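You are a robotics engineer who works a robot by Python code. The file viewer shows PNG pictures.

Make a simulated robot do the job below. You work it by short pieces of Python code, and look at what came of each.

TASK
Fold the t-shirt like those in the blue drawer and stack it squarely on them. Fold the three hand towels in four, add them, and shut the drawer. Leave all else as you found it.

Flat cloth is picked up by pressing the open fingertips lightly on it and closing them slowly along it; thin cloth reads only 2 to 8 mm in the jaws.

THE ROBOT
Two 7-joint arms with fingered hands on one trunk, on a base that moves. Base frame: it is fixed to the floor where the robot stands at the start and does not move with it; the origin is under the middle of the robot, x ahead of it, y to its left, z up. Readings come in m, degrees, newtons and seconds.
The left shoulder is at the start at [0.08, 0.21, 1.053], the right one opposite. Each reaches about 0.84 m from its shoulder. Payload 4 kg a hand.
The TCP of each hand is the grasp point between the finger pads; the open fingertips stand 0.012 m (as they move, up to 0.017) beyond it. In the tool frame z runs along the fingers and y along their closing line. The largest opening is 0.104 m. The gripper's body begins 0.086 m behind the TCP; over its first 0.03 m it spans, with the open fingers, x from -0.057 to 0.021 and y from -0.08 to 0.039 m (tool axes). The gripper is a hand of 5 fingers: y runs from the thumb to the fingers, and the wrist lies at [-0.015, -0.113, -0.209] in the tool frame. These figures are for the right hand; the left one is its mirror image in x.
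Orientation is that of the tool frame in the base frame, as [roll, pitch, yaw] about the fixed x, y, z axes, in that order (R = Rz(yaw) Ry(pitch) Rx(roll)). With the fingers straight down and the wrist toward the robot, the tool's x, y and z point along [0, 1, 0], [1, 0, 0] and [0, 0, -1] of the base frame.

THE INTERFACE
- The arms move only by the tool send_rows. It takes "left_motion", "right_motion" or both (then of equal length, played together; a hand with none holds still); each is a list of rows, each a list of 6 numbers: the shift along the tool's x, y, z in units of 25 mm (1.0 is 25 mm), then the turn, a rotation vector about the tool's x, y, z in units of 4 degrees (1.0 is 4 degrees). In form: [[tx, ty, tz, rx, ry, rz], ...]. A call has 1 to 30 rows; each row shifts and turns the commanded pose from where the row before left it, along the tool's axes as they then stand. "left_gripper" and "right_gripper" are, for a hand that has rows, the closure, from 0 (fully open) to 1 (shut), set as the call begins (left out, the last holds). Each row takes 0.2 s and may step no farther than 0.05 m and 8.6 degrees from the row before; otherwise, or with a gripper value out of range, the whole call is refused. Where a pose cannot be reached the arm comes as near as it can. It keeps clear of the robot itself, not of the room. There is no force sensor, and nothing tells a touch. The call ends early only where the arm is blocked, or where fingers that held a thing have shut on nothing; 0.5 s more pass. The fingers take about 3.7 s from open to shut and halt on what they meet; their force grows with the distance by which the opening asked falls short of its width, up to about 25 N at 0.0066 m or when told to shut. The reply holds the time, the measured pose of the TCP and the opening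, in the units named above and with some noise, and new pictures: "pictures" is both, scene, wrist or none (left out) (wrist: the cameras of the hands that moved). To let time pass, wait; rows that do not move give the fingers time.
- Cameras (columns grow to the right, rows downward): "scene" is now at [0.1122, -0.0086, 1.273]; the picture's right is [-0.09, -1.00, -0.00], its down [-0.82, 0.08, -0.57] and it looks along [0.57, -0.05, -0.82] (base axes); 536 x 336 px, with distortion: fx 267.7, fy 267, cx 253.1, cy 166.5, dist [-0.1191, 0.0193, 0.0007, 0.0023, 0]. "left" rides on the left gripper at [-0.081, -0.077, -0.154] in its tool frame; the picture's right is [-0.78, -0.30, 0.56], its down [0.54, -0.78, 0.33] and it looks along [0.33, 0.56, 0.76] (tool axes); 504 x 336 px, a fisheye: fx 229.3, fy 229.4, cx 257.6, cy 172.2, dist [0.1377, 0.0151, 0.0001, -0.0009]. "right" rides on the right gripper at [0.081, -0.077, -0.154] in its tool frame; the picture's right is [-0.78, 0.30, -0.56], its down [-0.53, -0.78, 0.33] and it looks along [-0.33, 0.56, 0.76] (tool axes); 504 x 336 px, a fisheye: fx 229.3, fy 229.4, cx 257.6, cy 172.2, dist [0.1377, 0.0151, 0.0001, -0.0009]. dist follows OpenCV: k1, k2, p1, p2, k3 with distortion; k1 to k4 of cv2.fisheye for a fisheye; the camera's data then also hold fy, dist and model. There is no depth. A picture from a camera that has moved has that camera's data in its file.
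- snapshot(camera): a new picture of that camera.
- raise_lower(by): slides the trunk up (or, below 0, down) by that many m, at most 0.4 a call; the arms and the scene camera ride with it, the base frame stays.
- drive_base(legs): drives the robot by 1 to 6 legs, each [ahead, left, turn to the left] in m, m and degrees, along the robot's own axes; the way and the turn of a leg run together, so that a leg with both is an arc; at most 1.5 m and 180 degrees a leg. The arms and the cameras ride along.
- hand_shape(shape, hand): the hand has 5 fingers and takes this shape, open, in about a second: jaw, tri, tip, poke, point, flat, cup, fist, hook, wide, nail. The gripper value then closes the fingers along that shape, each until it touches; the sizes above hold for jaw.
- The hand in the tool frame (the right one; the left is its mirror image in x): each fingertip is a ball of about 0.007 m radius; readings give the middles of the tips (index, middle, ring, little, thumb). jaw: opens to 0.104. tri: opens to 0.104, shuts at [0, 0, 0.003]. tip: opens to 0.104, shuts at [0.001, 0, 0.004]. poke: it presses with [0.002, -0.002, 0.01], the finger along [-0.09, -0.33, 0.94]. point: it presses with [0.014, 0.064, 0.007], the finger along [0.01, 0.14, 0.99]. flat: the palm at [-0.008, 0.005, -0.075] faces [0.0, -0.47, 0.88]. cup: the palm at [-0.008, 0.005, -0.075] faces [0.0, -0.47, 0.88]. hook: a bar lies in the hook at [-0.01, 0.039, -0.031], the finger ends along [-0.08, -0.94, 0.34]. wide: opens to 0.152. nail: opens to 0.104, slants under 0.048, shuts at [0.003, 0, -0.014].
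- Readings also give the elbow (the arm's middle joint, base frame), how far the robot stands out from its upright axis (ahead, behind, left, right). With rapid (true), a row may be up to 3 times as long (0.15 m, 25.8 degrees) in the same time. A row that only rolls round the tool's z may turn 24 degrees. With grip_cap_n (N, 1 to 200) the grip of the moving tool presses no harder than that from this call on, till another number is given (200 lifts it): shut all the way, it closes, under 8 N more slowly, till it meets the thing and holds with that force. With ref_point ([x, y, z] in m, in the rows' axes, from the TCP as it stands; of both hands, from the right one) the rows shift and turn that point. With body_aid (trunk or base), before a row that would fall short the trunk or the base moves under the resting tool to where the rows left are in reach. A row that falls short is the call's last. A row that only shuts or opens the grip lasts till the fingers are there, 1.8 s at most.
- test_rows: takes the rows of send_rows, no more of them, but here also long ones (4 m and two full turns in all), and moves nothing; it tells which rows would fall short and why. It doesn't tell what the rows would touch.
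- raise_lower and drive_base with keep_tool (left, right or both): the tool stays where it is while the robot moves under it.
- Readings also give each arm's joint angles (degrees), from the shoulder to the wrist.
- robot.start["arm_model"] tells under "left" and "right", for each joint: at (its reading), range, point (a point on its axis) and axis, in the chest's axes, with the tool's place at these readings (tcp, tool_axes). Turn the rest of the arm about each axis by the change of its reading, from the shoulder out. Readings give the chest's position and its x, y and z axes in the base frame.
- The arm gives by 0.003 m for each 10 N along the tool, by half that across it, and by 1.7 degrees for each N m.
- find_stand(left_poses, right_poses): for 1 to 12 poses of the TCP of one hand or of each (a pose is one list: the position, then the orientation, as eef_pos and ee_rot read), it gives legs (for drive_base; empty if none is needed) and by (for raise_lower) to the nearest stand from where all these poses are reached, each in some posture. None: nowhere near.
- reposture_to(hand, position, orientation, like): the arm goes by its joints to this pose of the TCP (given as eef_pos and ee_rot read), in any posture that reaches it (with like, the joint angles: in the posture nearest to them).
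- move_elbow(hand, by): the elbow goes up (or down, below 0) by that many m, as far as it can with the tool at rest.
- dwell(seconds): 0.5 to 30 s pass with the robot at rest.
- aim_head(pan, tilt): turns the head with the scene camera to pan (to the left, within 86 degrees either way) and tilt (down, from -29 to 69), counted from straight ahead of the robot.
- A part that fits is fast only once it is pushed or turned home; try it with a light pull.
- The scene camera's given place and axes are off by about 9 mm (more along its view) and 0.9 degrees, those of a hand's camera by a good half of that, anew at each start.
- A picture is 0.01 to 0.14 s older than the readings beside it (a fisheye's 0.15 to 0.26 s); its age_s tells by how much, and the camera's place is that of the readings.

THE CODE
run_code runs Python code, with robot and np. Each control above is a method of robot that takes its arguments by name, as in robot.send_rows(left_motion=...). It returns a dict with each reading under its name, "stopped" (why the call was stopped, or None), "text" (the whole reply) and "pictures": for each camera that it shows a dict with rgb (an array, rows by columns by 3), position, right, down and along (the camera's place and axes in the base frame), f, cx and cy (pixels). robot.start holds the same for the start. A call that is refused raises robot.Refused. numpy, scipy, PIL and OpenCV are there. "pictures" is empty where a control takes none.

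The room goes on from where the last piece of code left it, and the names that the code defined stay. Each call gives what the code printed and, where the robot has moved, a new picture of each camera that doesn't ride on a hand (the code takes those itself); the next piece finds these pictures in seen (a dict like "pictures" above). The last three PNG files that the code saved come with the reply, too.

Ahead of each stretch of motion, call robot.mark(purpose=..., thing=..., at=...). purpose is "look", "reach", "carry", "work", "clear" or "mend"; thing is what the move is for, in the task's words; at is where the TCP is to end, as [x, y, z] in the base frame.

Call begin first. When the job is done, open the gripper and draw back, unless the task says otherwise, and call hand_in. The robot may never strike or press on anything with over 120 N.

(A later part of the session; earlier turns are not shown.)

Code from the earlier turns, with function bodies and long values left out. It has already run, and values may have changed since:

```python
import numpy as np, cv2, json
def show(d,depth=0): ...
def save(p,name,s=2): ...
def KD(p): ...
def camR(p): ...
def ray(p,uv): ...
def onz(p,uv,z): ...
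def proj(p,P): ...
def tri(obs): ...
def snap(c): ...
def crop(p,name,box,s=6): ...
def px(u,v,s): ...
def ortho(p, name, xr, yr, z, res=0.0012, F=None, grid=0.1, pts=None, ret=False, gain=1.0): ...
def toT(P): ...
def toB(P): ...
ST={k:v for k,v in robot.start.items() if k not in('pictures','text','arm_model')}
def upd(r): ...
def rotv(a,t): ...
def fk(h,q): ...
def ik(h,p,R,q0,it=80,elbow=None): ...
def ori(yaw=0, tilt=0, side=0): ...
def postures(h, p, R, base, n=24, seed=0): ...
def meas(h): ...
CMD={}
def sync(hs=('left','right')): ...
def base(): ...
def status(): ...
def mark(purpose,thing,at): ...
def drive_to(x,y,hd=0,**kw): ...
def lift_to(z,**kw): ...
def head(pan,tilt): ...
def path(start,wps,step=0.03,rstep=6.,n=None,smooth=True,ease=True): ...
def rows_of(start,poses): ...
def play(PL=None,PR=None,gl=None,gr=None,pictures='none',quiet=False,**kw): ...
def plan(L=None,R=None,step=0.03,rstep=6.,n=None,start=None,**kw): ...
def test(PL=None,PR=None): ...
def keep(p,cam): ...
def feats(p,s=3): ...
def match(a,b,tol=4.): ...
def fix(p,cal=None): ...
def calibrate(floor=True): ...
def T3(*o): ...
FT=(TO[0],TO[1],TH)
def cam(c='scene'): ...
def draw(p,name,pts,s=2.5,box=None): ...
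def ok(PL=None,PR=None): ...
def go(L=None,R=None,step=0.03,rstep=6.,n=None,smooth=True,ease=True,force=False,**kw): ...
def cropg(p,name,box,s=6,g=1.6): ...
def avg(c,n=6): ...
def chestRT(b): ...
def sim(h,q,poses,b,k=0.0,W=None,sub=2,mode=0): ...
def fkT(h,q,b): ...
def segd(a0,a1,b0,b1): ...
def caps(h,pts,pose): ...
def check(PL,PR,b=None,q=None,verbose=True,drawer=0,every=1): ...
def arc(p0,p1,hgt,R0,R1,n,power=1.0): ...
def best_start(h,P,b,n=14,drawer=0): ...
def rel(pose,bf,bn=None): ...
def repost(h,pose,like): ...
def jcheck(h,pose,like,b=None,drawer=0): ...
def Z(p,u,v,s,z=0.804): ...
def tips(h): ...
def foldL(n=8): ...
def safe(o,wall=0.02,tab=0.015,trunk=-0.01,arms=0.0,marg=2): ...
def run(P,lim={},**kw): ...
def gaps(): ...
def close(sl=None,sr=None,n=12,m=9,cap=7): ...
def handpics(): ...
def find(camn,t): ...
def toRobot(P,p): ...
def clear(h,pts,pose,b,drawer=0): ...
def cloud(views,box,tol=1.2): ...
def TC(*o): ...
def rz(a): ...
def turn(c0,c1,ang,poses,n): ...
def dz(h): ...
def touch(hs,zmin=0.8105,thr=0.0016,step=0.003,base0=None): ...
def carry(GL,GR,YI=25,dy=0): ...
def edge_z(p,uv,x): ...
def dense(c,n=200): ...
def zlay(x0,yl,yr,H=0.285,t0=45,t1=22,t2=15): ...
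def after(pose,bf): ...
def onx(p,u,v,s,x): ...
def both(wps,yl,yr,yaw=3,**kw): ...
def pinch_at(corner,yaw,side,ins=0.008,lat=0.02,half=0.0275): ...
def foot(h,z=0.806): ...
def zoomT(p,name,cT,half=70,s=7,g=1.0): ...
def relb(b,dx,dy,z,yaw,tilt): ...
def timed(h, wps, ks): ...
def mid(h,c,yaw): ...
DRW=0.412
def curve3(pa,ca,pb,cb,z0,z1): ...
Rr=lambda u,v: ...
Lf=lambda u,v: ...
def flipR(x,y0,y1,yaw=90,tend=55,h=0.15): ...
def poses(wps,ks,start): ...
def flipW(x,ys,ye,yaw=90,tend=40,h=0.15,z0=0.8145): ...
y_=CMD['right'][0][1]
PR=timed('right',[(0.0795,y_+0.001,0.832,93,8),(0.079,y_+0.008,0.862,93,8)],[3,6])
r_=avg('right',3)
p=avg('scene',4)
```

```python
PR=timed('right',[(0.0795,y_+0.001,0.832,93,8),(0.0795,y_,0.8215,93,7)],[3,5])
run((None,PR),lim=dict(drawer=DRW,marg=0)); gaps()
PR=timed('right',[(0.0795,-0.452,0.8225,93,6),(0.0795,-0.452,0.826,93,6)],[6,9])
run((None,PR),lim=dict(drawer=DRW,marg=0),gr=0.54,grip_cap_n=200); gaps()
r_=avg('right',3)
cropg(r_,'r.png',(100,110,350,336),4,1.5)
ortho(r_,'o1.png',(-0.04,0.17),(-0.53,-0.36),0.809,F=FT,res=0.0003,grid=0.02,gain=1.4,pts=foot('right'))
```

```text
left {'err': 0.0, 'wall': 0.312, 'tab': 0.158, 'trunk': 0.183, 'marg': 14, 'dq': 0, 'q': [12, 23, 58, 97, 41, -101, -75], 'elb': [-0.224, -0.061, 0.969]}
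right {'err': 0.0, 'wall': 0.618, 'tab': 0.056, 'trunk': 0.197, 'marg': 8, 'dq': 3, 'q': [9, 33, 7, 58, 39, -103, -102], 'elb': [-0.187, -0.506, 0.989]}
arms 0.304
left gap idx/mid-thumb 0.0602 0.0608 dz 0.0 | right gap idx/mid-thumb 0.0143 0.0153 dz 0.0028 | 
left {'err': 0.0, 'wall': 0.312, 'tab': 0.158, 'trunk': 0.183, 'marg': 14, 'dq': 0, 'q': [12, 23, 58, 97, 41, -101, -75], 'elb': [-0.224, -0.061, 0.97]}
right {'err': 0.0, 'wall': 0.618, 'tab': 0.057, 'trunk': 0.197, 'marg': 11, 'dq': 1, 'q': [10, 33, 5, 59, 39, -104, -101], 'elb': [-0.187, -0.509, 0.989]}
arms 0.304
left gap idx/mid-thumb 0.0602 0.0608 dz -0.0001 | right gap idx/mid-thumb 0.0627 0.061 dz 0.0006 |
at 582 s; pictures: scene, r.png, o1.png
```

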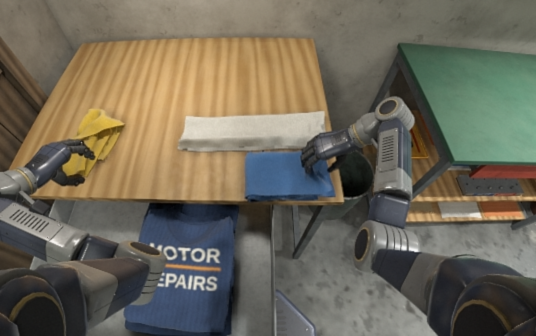

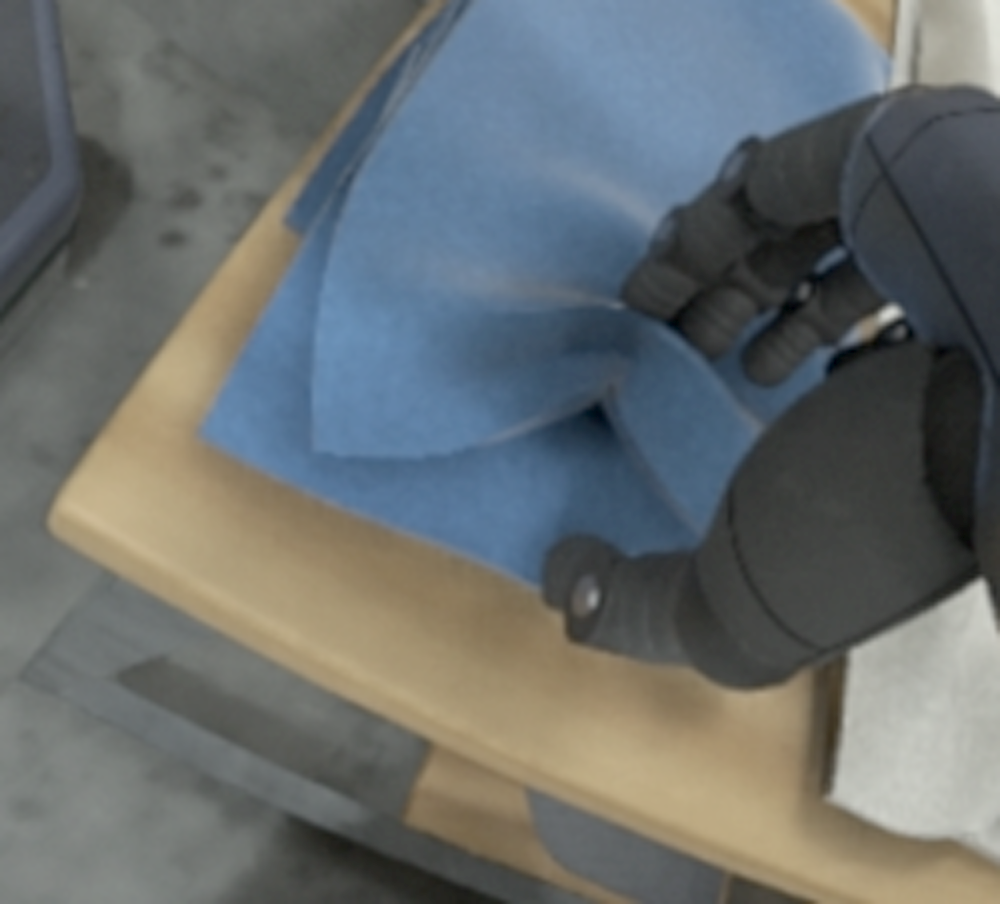

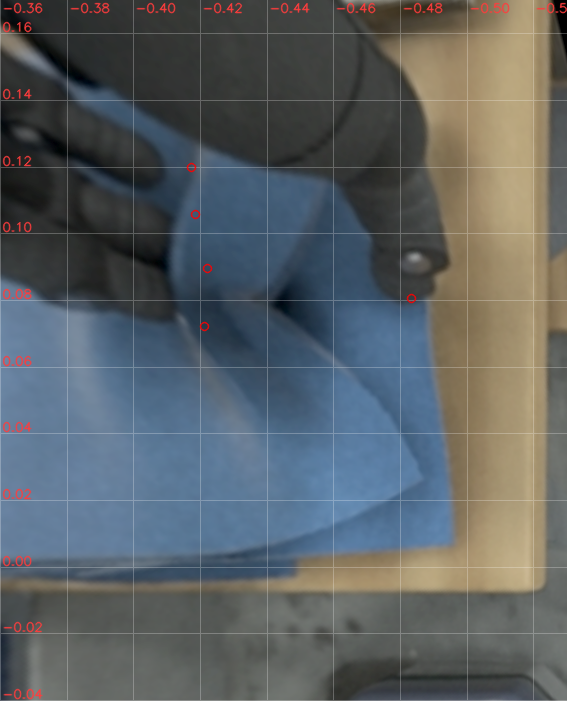

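```python
PR=timed('right',[(0.0795,-0.447,0.823,93,9),(0.0795,-0.4465,0.8165,93,9)],[2,4])
run((None,PR),lim=dict(drawer=DRW,marg=0)); gaps()
close(None,0.019,n=12,m=9); gaps()
y_=CMD['right'][0][1]
PR=timed('right',[(0.0785,y_+0.001,0.832,93,8),(0.078,y_+0.006,0.865,93,8)],[3,6])
run((None,PR),lim=dict(drawer=DRW,marg=0),gr=1,grip_cap_n=14); gaps()
r_=avg('right',3); p=avg('scene',4)
cropg(r_,'r.png',(100,110,350,336),4,1.5); cropg(p,'c1.png',(235,135,345,210),9,1.3)
```

```text
left {'err': 0.0, 'wall': 0.312, 'tab': 0.158, 'trunk': 0.183, 'marg': 14, 'dq': 0, 'q': [12, 23, 58, 97, 41, -101, -75], 'elb': [-0.224, -0.061, 0.969]}
right {'err': 0.0, 'wall': 0.618, 'tab': 0.05, 'trunk': 0.198, 'marg': 11, 'dq': 2, 'q': [9, 33, 8, 56, 40, -103, -104], 'elb': [-0.186, -0.507, 0.99]}
arms 0.304
left gap idx/mid-thumb 0.0602 0.0608 dz -0.0001 | right gap idx/mid-thumb 0.0627 0.0628 dz 0.003 | 
left gap idx/mid-thumb 0.0602 0.0608 dz 0.0 | right gap idx/mid-thumb 0.026 0.0257 dz 0.0048 | 
left {'err': 0.0, 'wall': 0.312, 'tab': 0.158, 'trunk': 0.183, 'marg': 14, 'dq': 0, 'q': [12, 23, 58, 97, 41, -101, -75], 'elb': [-0.224, -0.061, 0.97]}
right {'err': 0.0, 'wall': 0.619, 'tab': 0.054, 'trunk': 0.194, 'marg': 8, 'dq': 2, 'q': [6, 33, 7, 66, 42, -107, -94], 'elb': [-0.186, -0.498, 0.989]}
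arms 0.304
left gap idx/mid-thumb 0.0602 0.0608 dz -0.0001 | right gap idx/mid-thumb 0.0206 0.02 dz 0.0007 |
at 588 s; pictures: scene, r.png, c1.png
```

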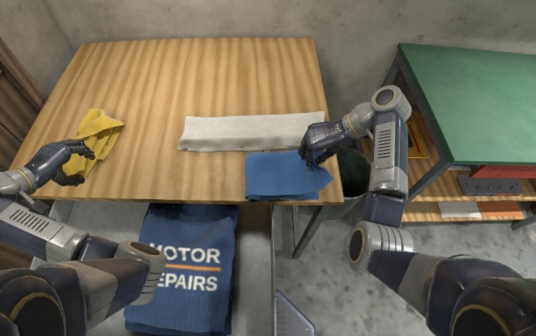

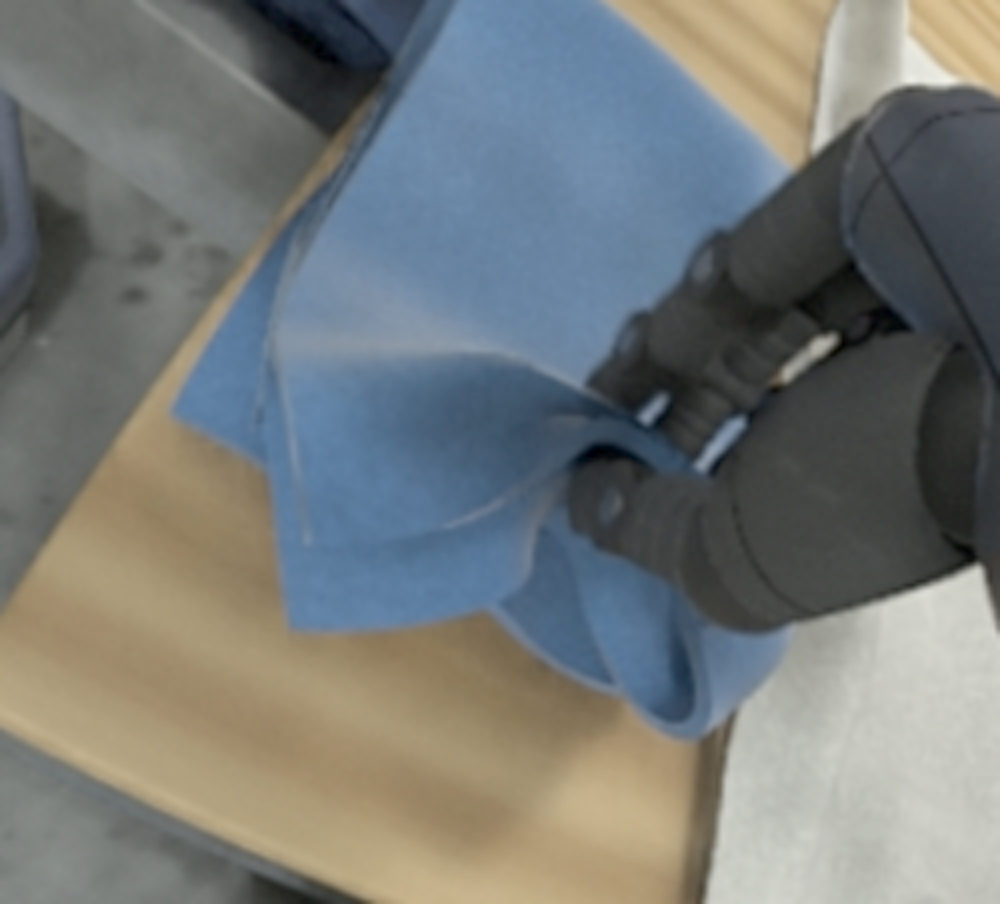

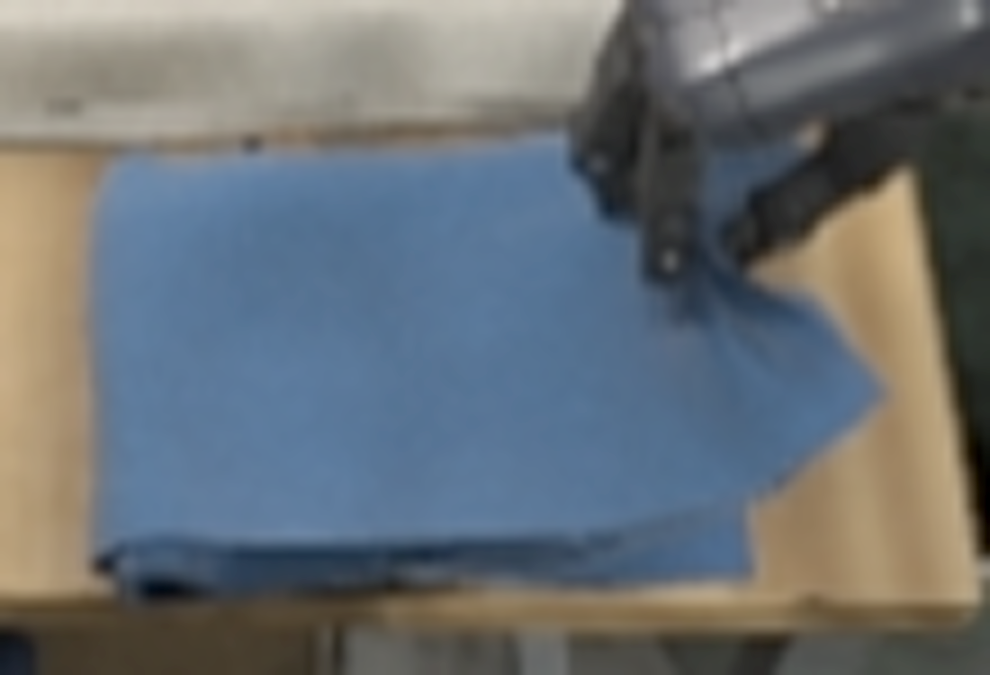

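```python
mark('mend','blue hand towel',(0.072,-0.394,0.826))
W=[(0.076,-0.375,0.928,92,8),(0.073,-0.295,0.978,92,8),(0.071,-0.232,0.978,92,8),(0.071,-0.275,0.955,92,8),(0.072,-0.35,0.90,92,8),(0.073,-0.385,0.855,92,8)]
PR=timed('right',W,[4,8,12,16,21,25])
run((None,PR),lim=dict(drawer=DRW,marg=0),gr=1,grip_cap_n=14); gaps(); status()
r_=avg('right',3); p=avg('scene',4)
cropg(r_,'r.png',(100,70,350,336),4,1.5); cropg(p,'c1.png',(225,135,335,210),9,1.3)
ortho(p,'o0.png',(-0.04,0.2),(-0.5,-0.18),0.808,F=FT,res=0.0004,grid=0.02,gain=1.2)
```

```text
left {'err': 0.0, 'wall': 0.312, 'tab': 0.158, 'trunk': 0.183, 'marg': 14, 'dq': 0, 'q': [12, 23, 58, 97, 41, -101, -75], 'elb': [-0.224, -0.061, 0.969]}
right {'err': 0.0, 'wall': 0.621, 'tab': 0.089, 'trunk': 0.181, 'marg': 4, 'dq': 4, 'q': [4, 30, 1, 68, 45, -102, -89], 'elb': [-0.199, -0.496, 0.982]}
arms 0.258
left gap idx/mid-thumb 0.0602 0.0608 dz -0.0002 | right gap idx/mid-thumb 0.0197 0.0188 dz 0.0003 | 
t 593.8 base [-0.41  -0.275 -0.3    1.251] stands [0.55, 0.27, 0.54, 0.3]
left [0.0181 0.1376 0.9301] z [ 0.36 -0.11 -0.93] y [ 0.88 -0.28  0.37] w 0.0443 err [-0.0002  0.0009 -0.0002] q [11, 23, 58, 97, 41, -101, -75] elb [-0.22 -0.06  0.97]
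right [ 0.0728 -0.3848  0.8553] z [-0.    0.14 -0.99] y [-0.04  0.99  0.14] w 0.0 err [-0.0002  0.0002  0.0003] q [0, 30, 8, 69, 42, -103, -91] elb [-0.2  -0.48  0.98]
at 594 s; pictures: scene, r.png, c1.png, o0.png
```

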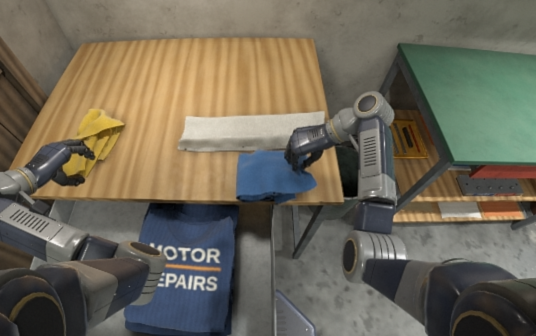

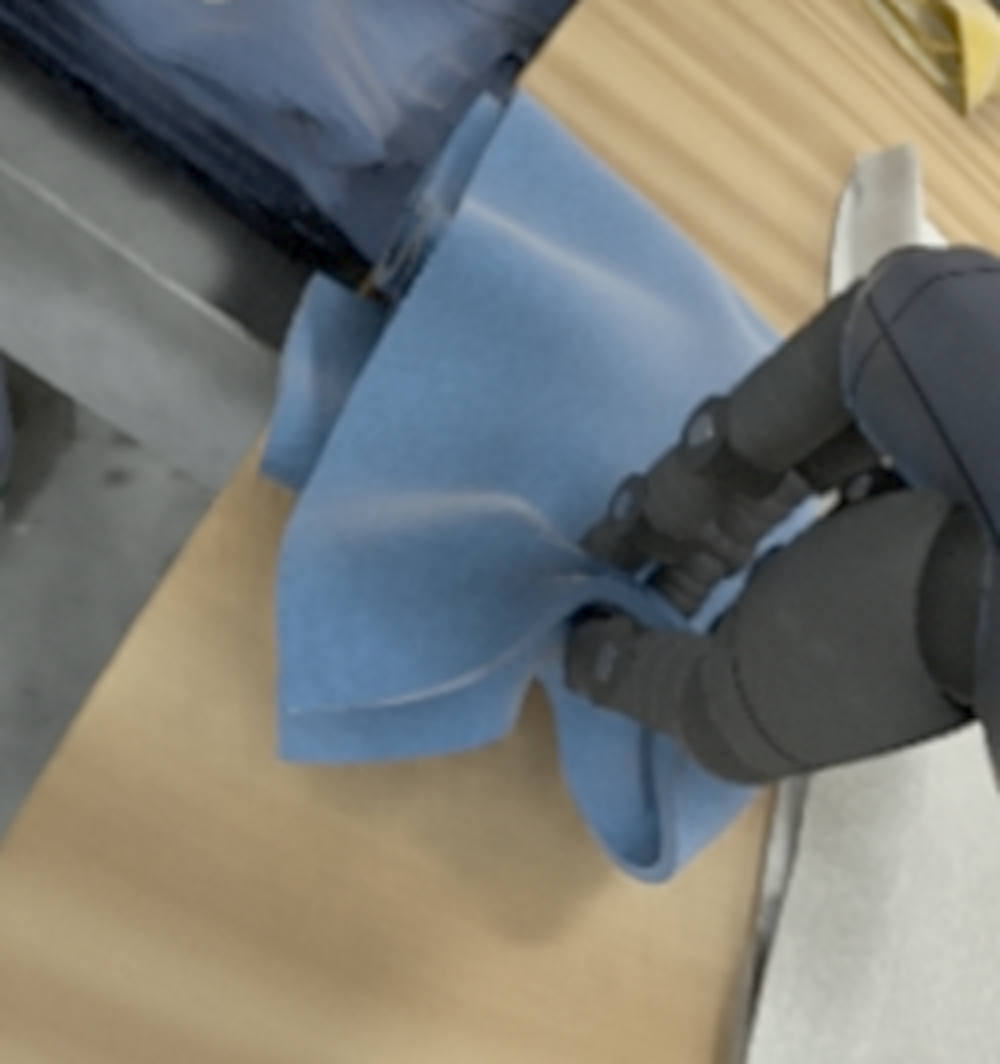

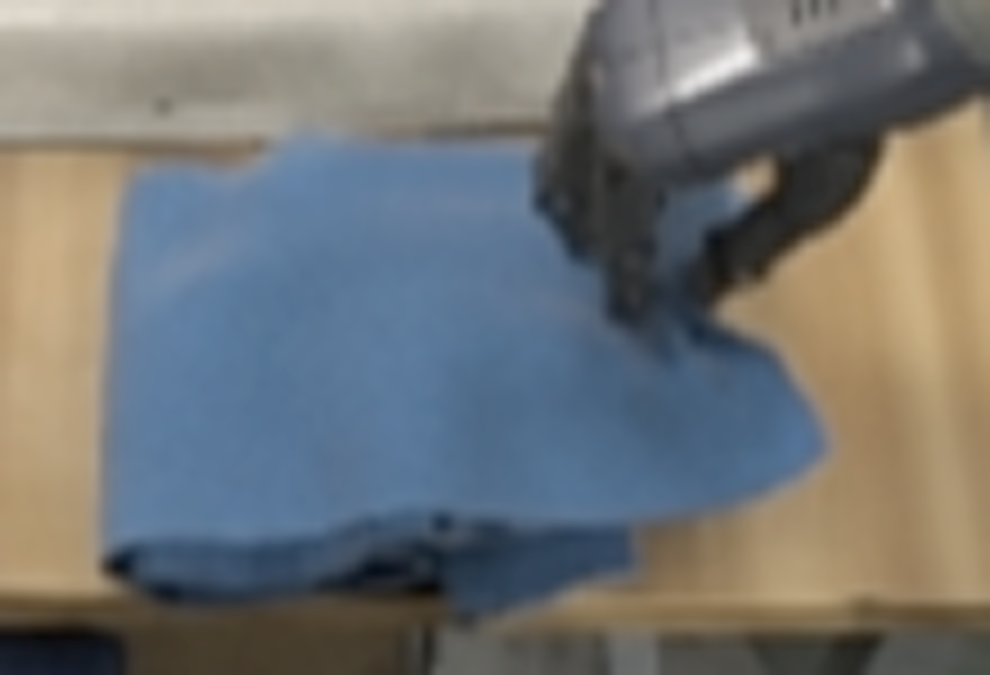

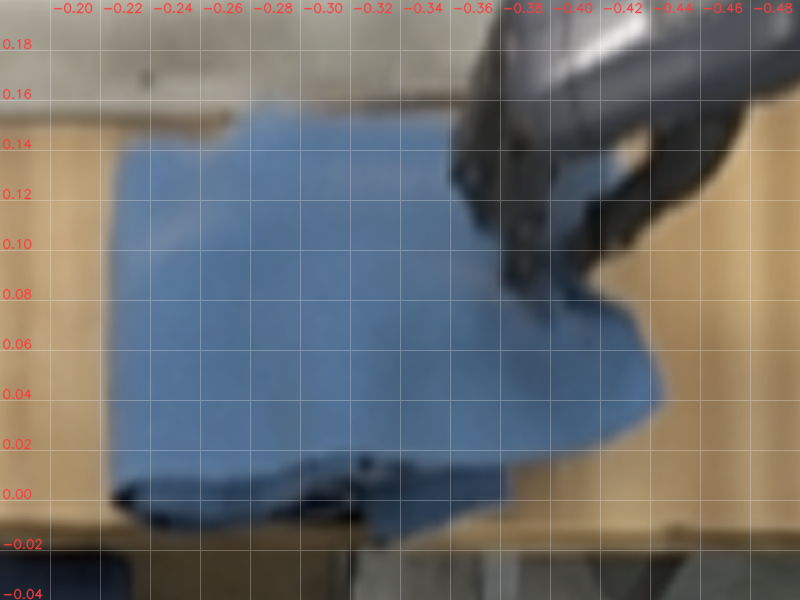

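```python
for tl in (8,20,32):
    W=[(0.072,-0.33,0.95,92,8+0.3*(tl-8)),(0.07,-0.25,1.06,92,8+0.8*(tl-8)),(0.068,-0.17,1.115,92,tl)]
    PR=timed('right',W,[4,9,14])
    S=sim('right',np.array(ST['right_joint angles']),PR,base(),0.01,mode=3)
    print(tl,[int(s[0][5]) for s in S],S[-1][0].round(),S[-1][1][3].round(2),round(max(s[2] for s in S),4),ok(None,PR))
    o=check(None,PR,drawer=DRW)
```

```text
8 [-104, -106, -107, -109, -110, -111, -111, -112, -111, -111, -110, -109, -108, -107] [ -22.   60.   -1.   73.   45. -107.  -45.] [-0.1  -0.39  1.09] 0.0 True
left {'err': 0.0, 'wall': 0.312, 'tab': 0.158, 'trunk': 0.183, 'marg': 14, 'dq': 0, 'q': [12, 23, 58, 97, 41, -101, -75], 'elb': [-0.224, -0.061, 0.97]}
right {'err': 0.0, 'wall': 0.627, 'tab': 0.114, 'trunk': 0.181, 'marg': 3, 'dq': 4, 'q': [-22, 60, -1, 73, 45, -107, -45], 'elb': [-0.1, -0.391, 1.086]}
arms 0.25
20 [-104, -106, -107, -108, -109, -109, -109, -109, -108, -107, -106, -105, -103, -102] [ -21.   54.    4.   77.   53. -102.  -49.] [-0.12 -0.4   1.06] 0.0 True
left {'err': 0.0, 'wall': 0.312, 'tab': 0.158, 'trunk': 0.183, 'marg': 14, 'dq': 0, 'q': [12, 23, 58, 97, 41, -101, -75], 'elb': [-0.224, -0.061, 0.97]}
right {'err': 0.0, 'wall': 0.627, 'tab': 0.113, 'trunk': 0.181, 'marg': 5, 'dq': 4, 'q': [-21, 54, 4, 77, 53, -102, -49], 'elb': [-0.116, -0.403, 1.06]}
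arms 0.25
32 [-104, -106, -107, -108, -108, -108, -107, -106, -105, -103, -102, -100, -98, -96] [-20.  48.   9.  79.  61. -97. -53.] [-0.14 -0.41  1.04] 0.0 True
left {'err': 0.0, 'wall': 0.312, 'tab': 0.158, 'trunk': 0.183, 'marg': 14, 'dq': 0, 'q': [12, 23, 58, 97, 41, -101, -75], 'elb': [-0.224, -0.061, 0.97]}
right {'err': 0.0, 'wall': 0.627, 'tab': 0.113, 'trunk': 0.178, 'marg': 7, 'dq': 4, 'q': [-20, 48, 9, 79, 61, -97, -53], 'elb': [-0.136, -0.411, 1.037]}
arms 0.249
at 594 s; pictures: scene
```

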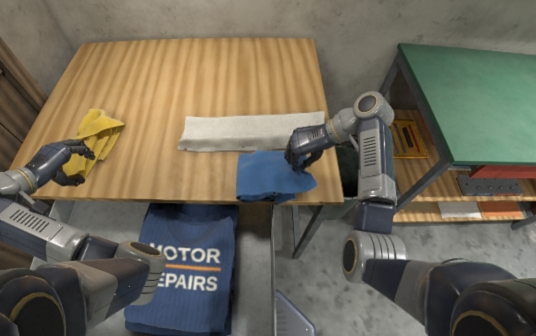

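```python
mark('mend','blue hand towel',(0.07,-0.19,1.09))
W=[(0.072,-0.335,0.945,92,9),(0.071,-0.26,1.04,91,11),(0.07,-0.19,1.09,90,12)]
PR=timed('right',W,[4,9,14])
run((None,PR),lim=dict(drawer=DRW,marg=0),gr=1,grip_cap_n=14); gaps()
r_=avg('right',3); p=avg('scene',4); l_=avg('left',2)
save(r_,'r.png',2); save(p,'s0.png',2); save(l_,'l.png',2)
```

```text
left {'err': 0.0, 'wall': 0.312, 'tab': 0.158, 'trunk': 0.183, 'marg': 14, 'dq': 0, 'q': [12, 23, 58, 97, 41, -101, -75], 'elb': [-0.224, -0.061, 0.97]}
right {'err': 0.0, 'wall': 0.627, 'tab': 0.113, 'trunk': 0.182, 'marg': 5, 'dq': 4, 'q': [-20, 54, 1, 78, 47, -105, -48], 'elb': [-0.117, -0.408, 1.057]}
arms 0.255
left gap idx/mid-thumb 0.0602 0.0608 dz -0.0005 | right gap idx/mid-thumb 0.0197 0.0203 dz 0.001 |
at 599 s; pictures: scene, r.png, s0.png, l.png
```

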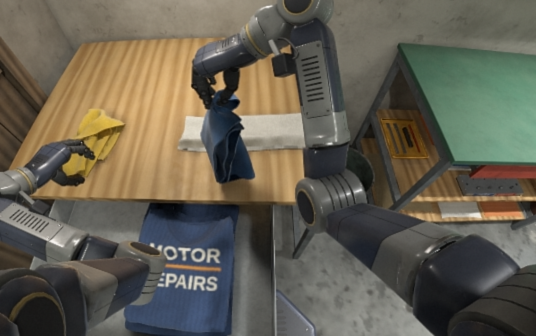

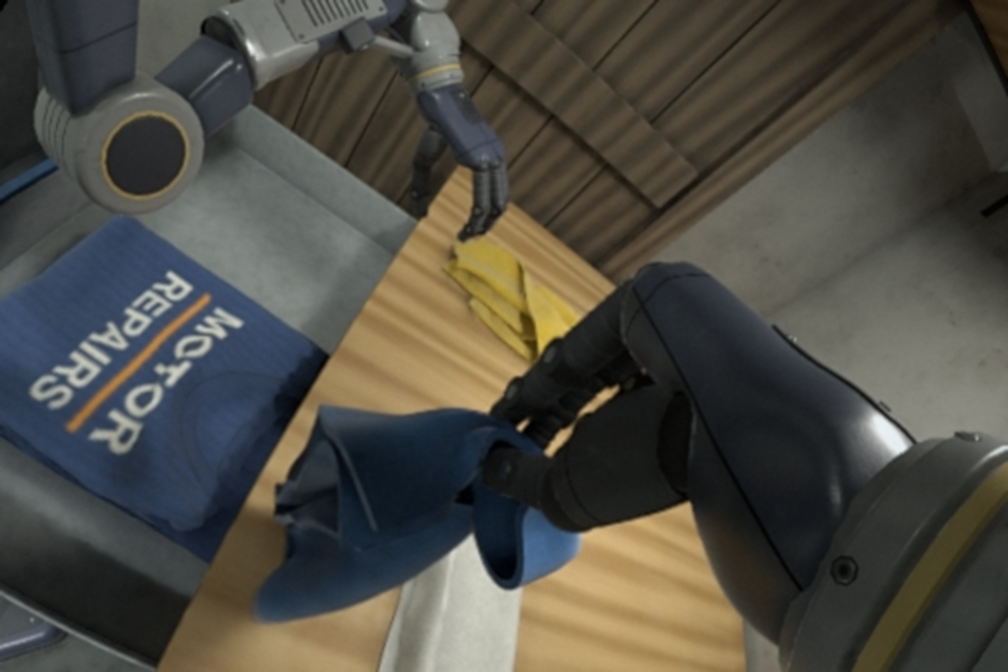

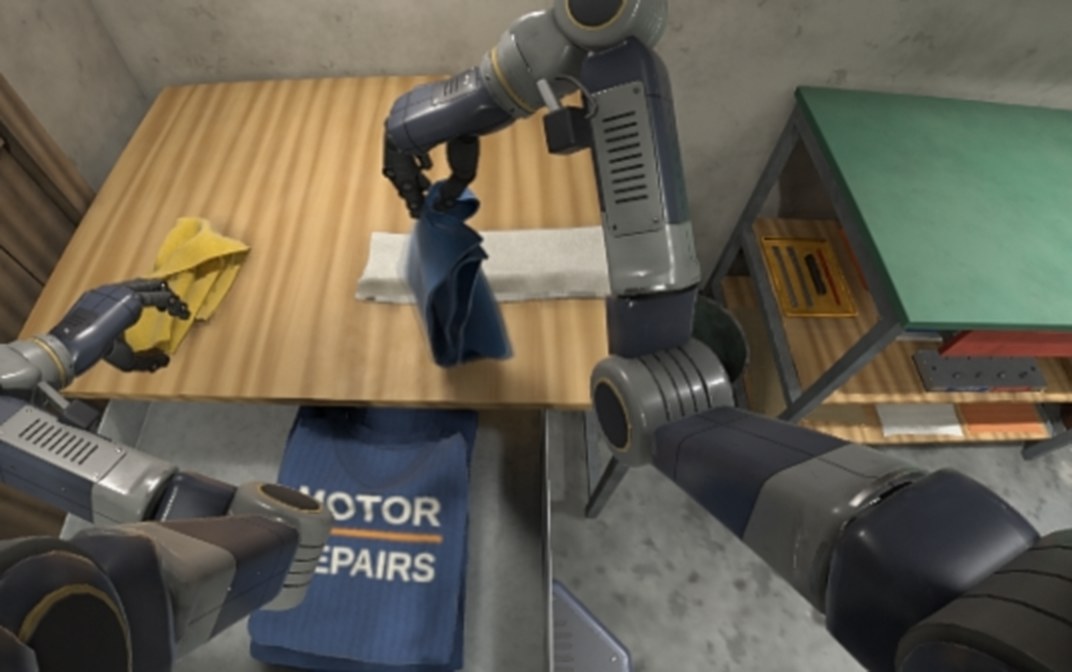

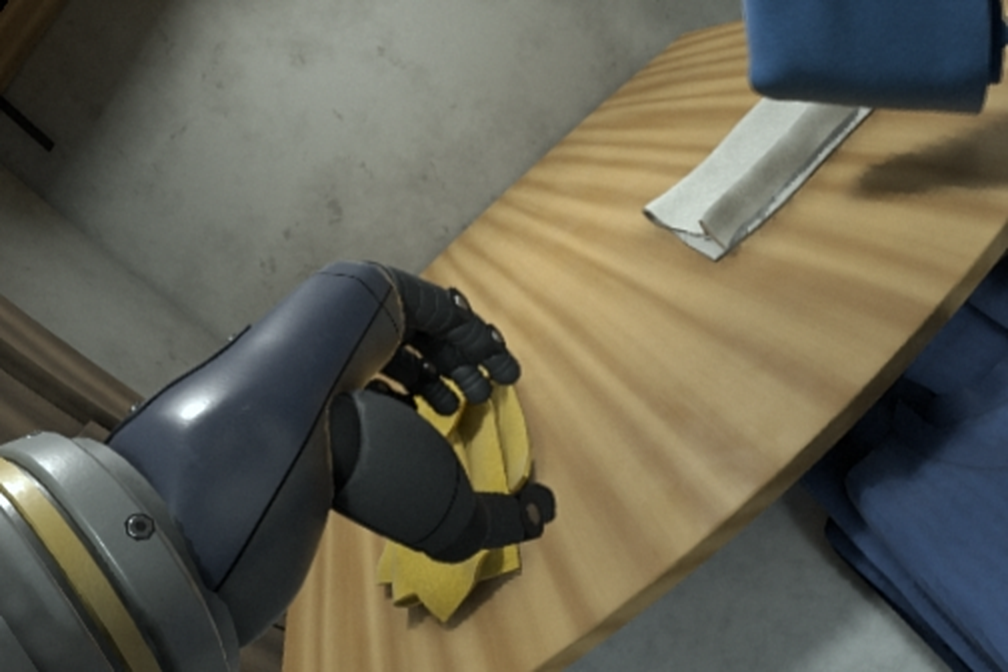

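```python
r_=avg('right',6); p=avg('scene',8); l_=avg('left',4)
cropg(p,'c1.png',(180,75,280,195),8,1.9); cropg(r_,'r.png',(110,185,310,320),5,2.0); cropg(l_,'l.png',(350,0,504,110),6,1.7)
```

```text
at 601 s; pictures: c1.png, r.png, l.png
```

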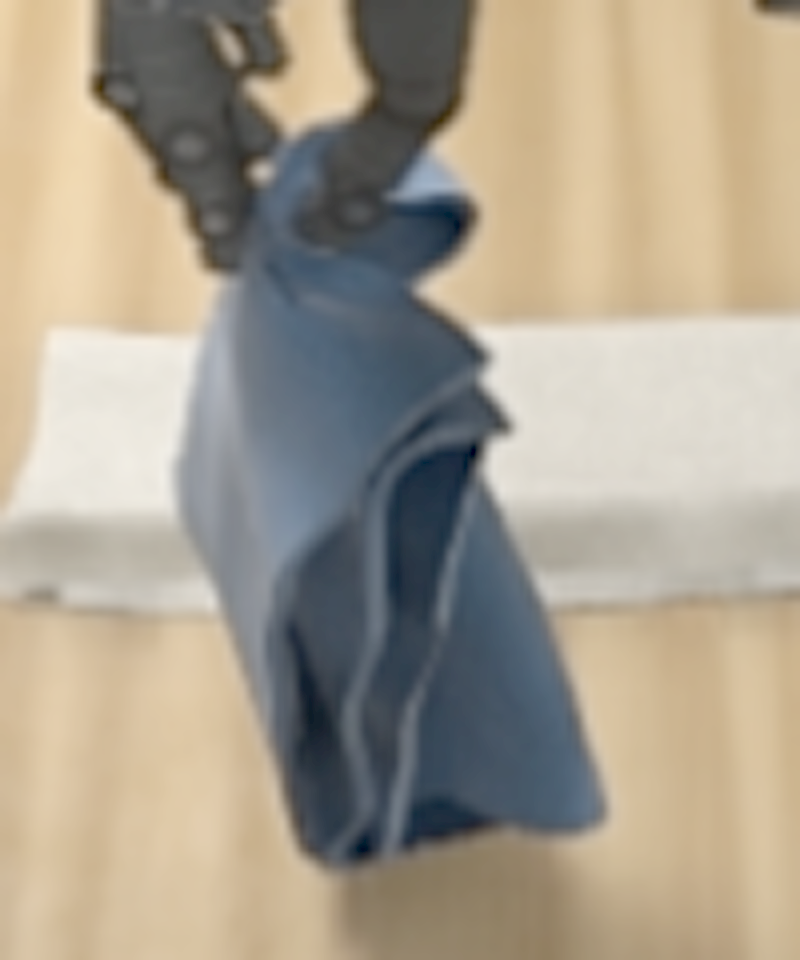

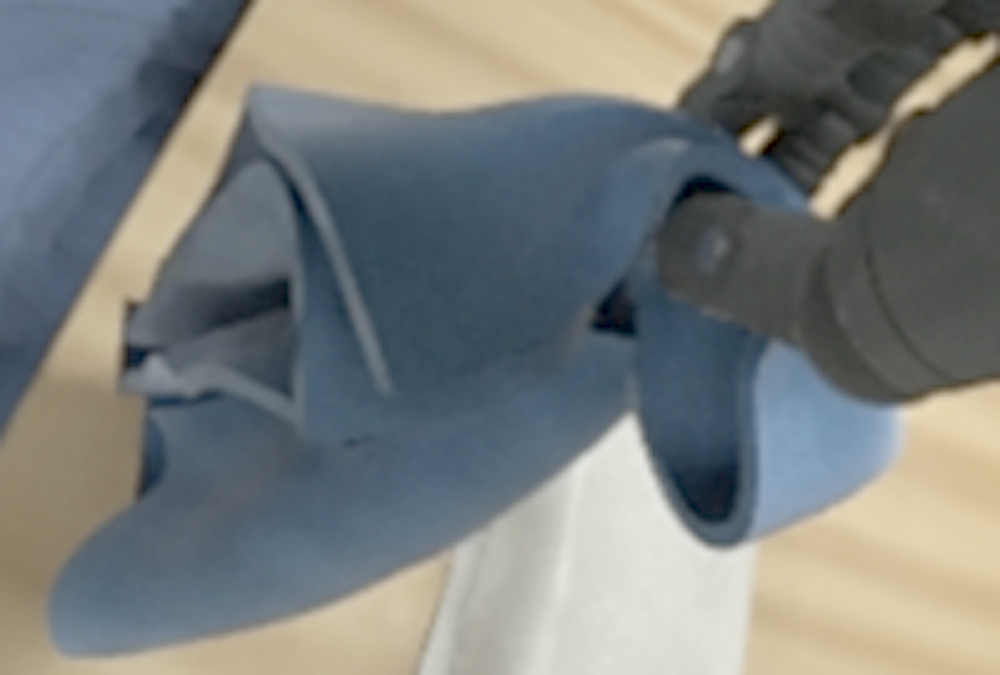

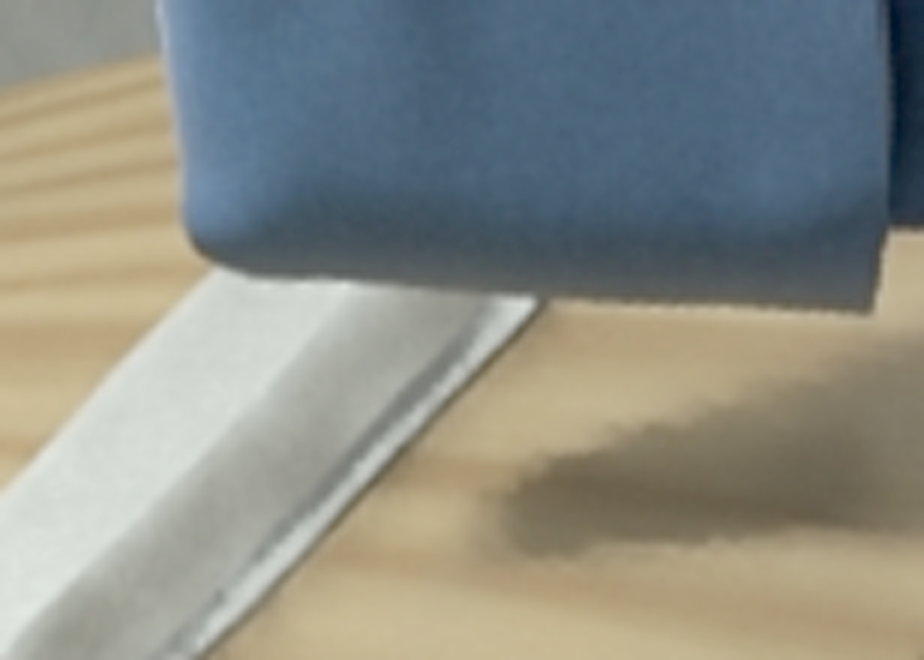

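```python
cropg(p,'c1.png',(180,0,330,120),7,1.8)
pr,Rr=meas('right')
pts=[pr+Rr@np.array([0,y,z]) for y in(-0.08,-0.06,-0.04,-0.02,0,0.02,0.04,0.06) for z in(0,-0.02,-0.04,-0.06,-0.08,-0.1,-0.12)]
draw(p,'d.png',pts,7,(180,0,330,120))
print(T3((p,180+320/8,75+865/8,1),(l_,350+872/6,310/6,1)))
```

```text
(array([ 0.0162, -0.186 ,  0.8581]), [[0.0, 0.1], [-0.3, -0.1]])
at 601 s; pictures: c1.png, d.png
```

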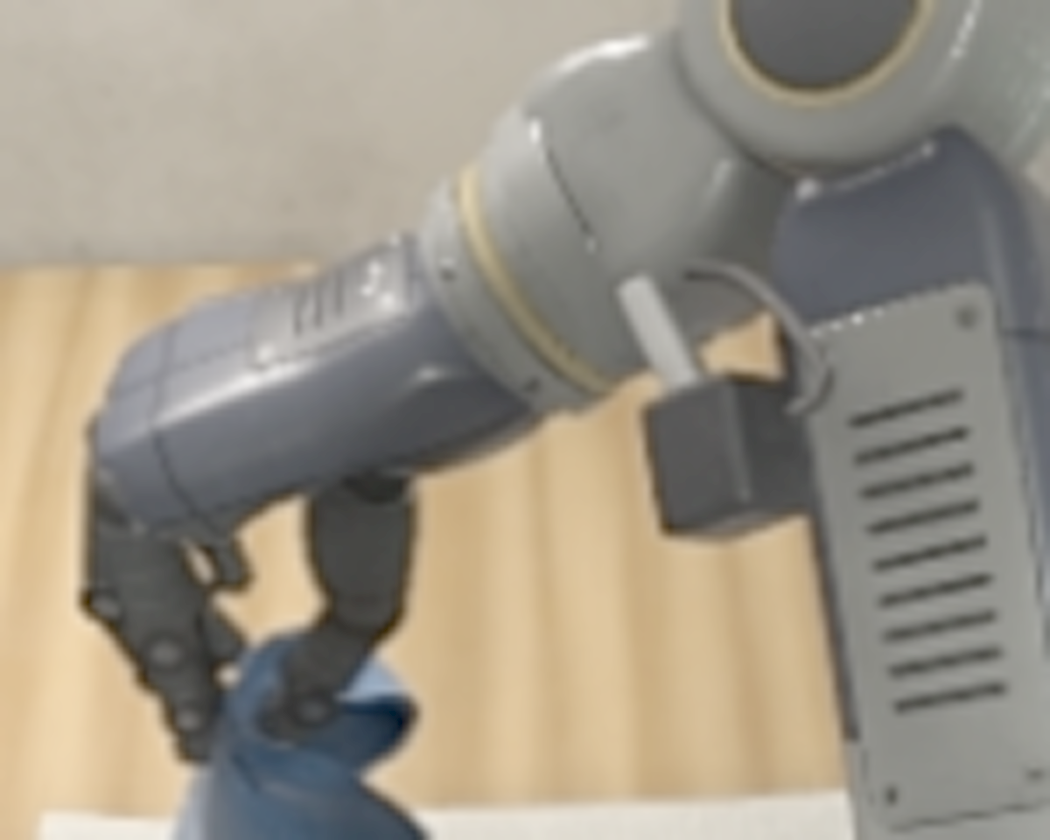

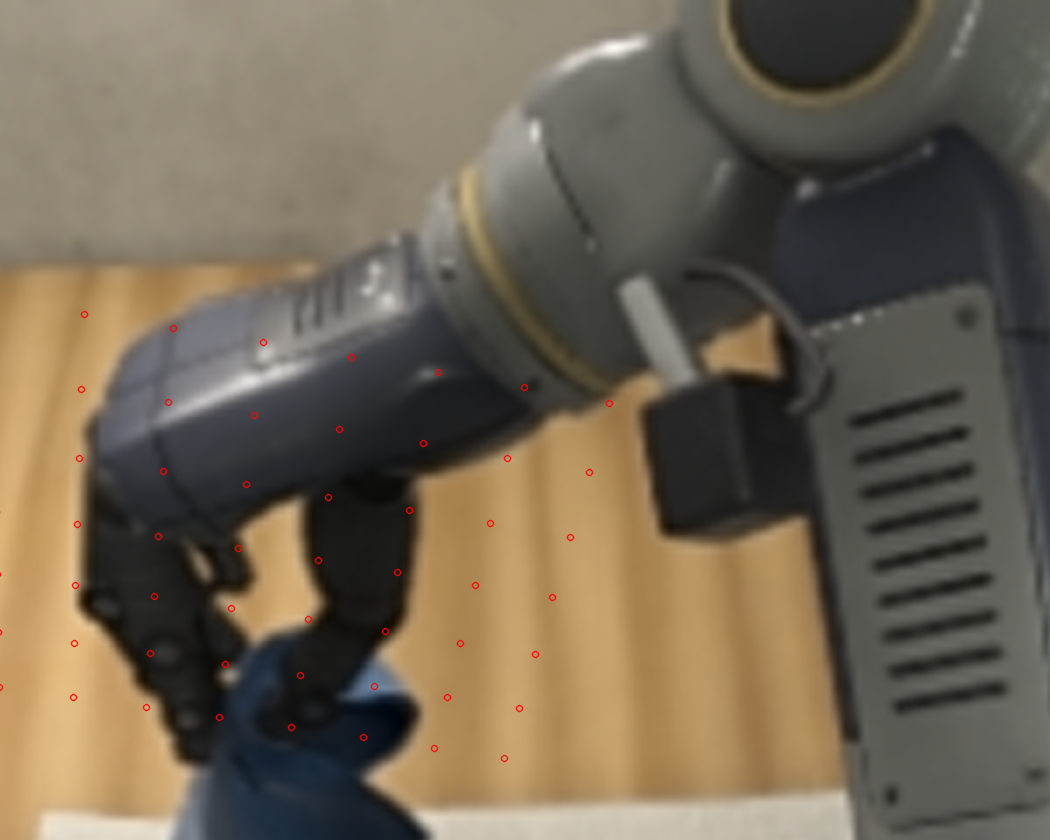

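```python
mark('mend','blue hand towel',(0.05,0.13,0.84))
PR=timed('right',[(0.047,-0.115,1.065,90,8)],[5])
run((None,PR),lim=dict(drawer=DRW,marg=0),gr=1,grip_cap_n=14)
b2=np.array([-0.41,-0.05,0,1.25])
q=sim('right',np.array(ST['right_joint angles']),[(CMD['right'][0]-np.array([0,0.225*k/10,0]),CMD['right'][1]) for k in range(1,11)],base(),0.01,mode=3)
print([int(s[0][5]) for s in q],max(s[2] for s in q))
Wl=[(0.047,-0.07,1.03,90,4),(0.048,0.015,0.965,90,-2),(0.05,0.095,0.89,90,-8),(0.052,0.13,0.842,90,-12),(0.052,0.19,0.835,90,-5)]
PRl=poses(Wl,[3,8,13,17,22],(0.047,-0.115,1.065,90,8))
o=check([after(CMD['left'],b2)],PRl,b=b2,q={'right':q[-1][0]},drawer=DRW)
```

```text
left {'err': 0.0, 'wall': 0.312, 'tab': 0.158, 'trunk': 0.183, 'marg': 14, 'dq': 0, 'q': [12, 23, 58, 97, 41, -101, -75], 'elb': [-0.224, -0.061, 0.969]}
right {'err': 0.0, 'wall': 0.64, 'tab': 0.225, 'trunk': 0.165, 'marg': 10, 'dq': 2, 'q': [-30, 54, 0, 73, 39, -98, -44], 'elb': [-0.133, -0.371, 1.058]}
arms 0.212
[-101, -103, -106, -108, -111, -113, -114, -114, -114, -114] 3.8177687406235635e-12
left {'err': 0.0, 'wall': 0.087, 'tab': 0.156, 'trunk': 0.182, 'marg': 15, 'dq': 0, 'q': [11, 22, 58, 97, 40, -100, -75], 'elb': [-0.226, 0.164, 0.969]}
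right {'err': 0.0, 'wall': 0.321, 'tab': 0.074, 'trunk': 0.163, 'marg': 3, 'dq': 5, 'q': [-33, 57, -31, 30, 50, -60, -49], 'elb': [-0.125, -0.135, 1.071]}
arms 0.107
at 603 s; pictures: scene
```

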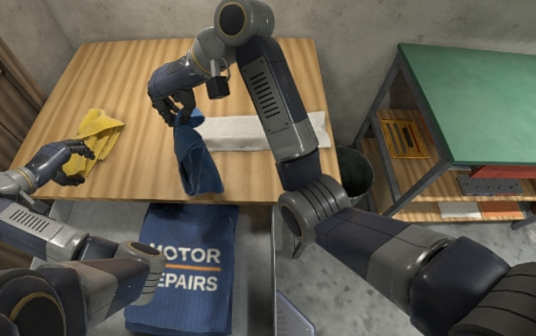

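```python
r=drive_to(-0.397,-0.08,0,keep_tool='right'); status(); gaps()
Wl=[(0.047,-0.07,1.03,90,4),(0.048,0.015,0.965,90,-2),(0.05,0.095,0.89,90,-8),(0.052,0.125,0.85,90,-11)]
PR=timed('right',Wl,[3,8,13,17])
run((None,PR),lim=dict(drawer=DRW,marg=0),gr=1,grip_cap_n=14); gaps()
r_=avg('right',3); p=avg('scene',4); l_=avg('left',3)
save(r_,'r.png',2); save(p,'s0.png',2); save(l_,'l.png',2)
```

```text
t 610.7 base [-0.4   -0.075  0.3    1.25 ] stands [0.51, 0.27, 0.54, 0.28]
left [0.0299 0.3413 0.9299] z [ 0.36 -0.11 -0.93] y [ 0.88 -0.28  0.37] w 0.0443 err [0. 0. 0.] q [11, 23, 58, 97, 40, -101, -75] elb [-0.21  0.14  0.97]
right [ 0.0478 -0.1092  1.0657] z [-0.    0.14 -0.99] y [-0.    0.99  0.14] w 0.0 err [0. 0. 0.] q [1, 45, -8, 94, 59, -116, -47] elb [-0.12 -0.29  1.02]
left gap idx/mid-thumb 0.0602 0.0608 dz 0.0 | right gap idx/mid-thumb 0.0197 0.0203 dz 0.0 | 
left {'err': 0.0, 'wall': 0.109, 'tab': 0.157, 'trunk': 0.183, 'marg': 14, 'dq': 0, 'q': [12, 23, 58, 97, 41, -101, -75], 'elb': [-0.216, 0.141, 0.969]}
right {'err': 0.0, 'wall': 0.379, 'tab': 0.09, 'trunk': 0.169, 'marg': 2, 'dq': 5, 'q': [-30, 52, -28, 43, 40, -72, -43], 'elb': [-0.122, -0.179, 1.051]}
arms 0.121
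left gap idx/mid-thumb 0.0602 0.0608 dz -0.0001 | right gap idx/mid-thumb 0.0197 0.0187 dz 0.0002 |
at 615 s; pictures: scene, r.png, s0.png, l.png
```

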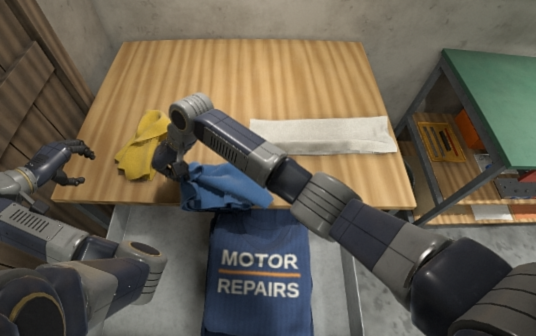

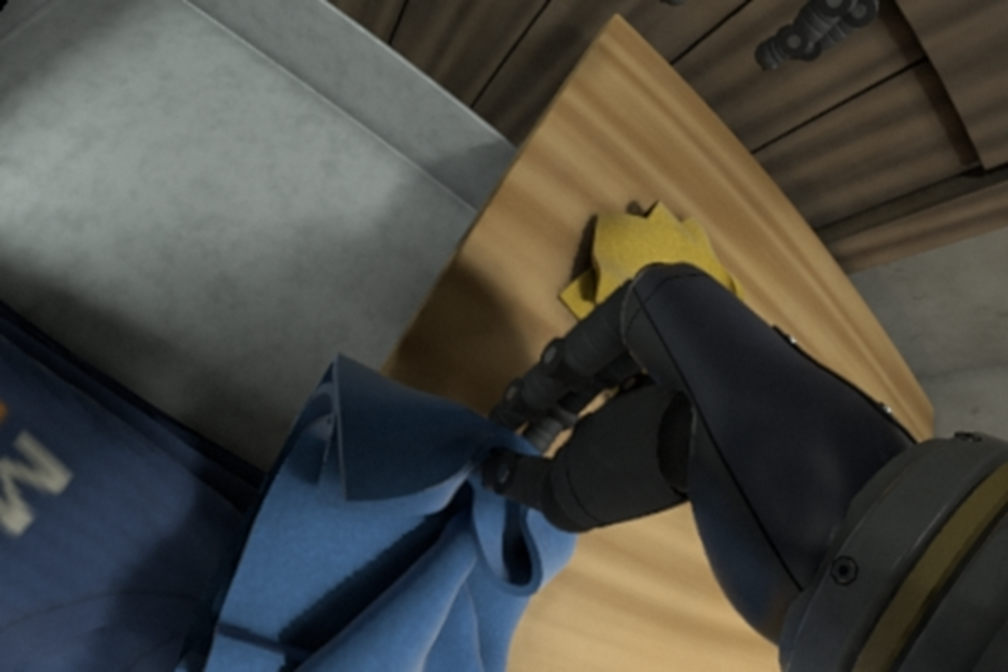

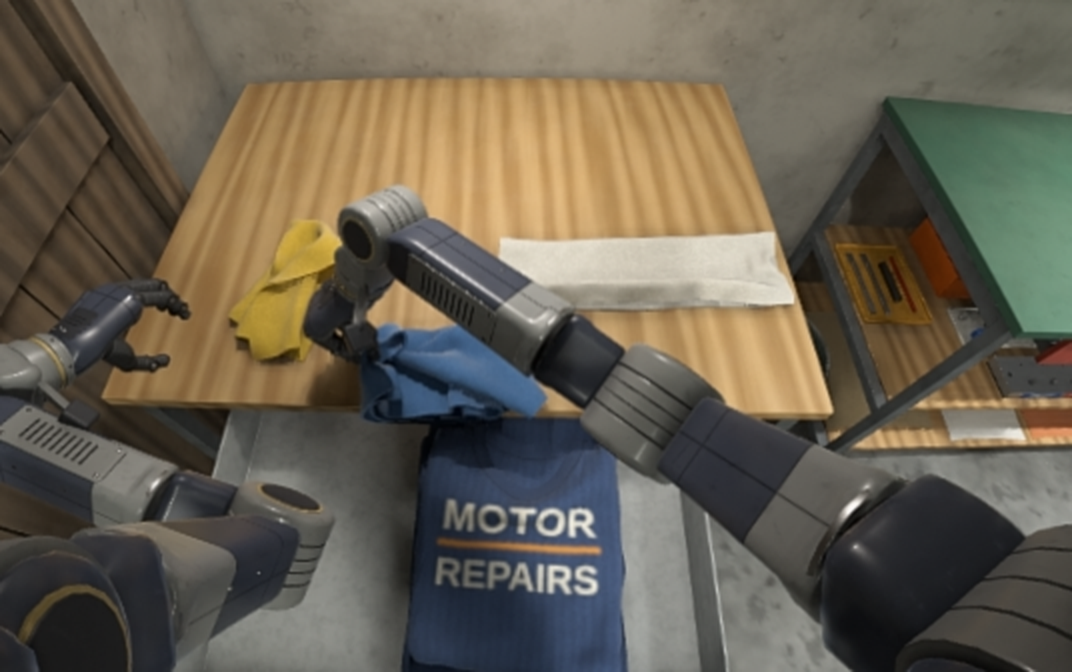

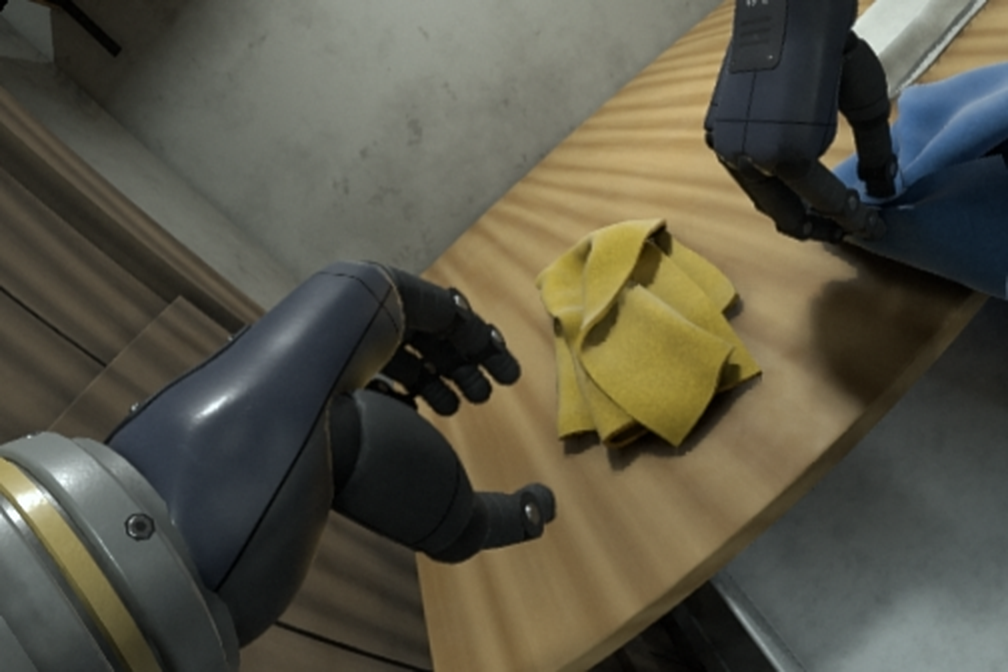

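```python
p=avg('scene',10); r_=avg('right',5)
cropg(p,'c1.png',(165,145,290,225),9,1.7); cropg(r_,'r.png',(80,165,310,336),5,1.8)
ortho(p,'o0.png',(-0.06,0.2),(-0.16,0.18),0.815,F=FT,res=0.0004,grid=0.02,gain=1.5)
```

```text
at 615 s; pictures: c1.png, r.png, o0.png
```

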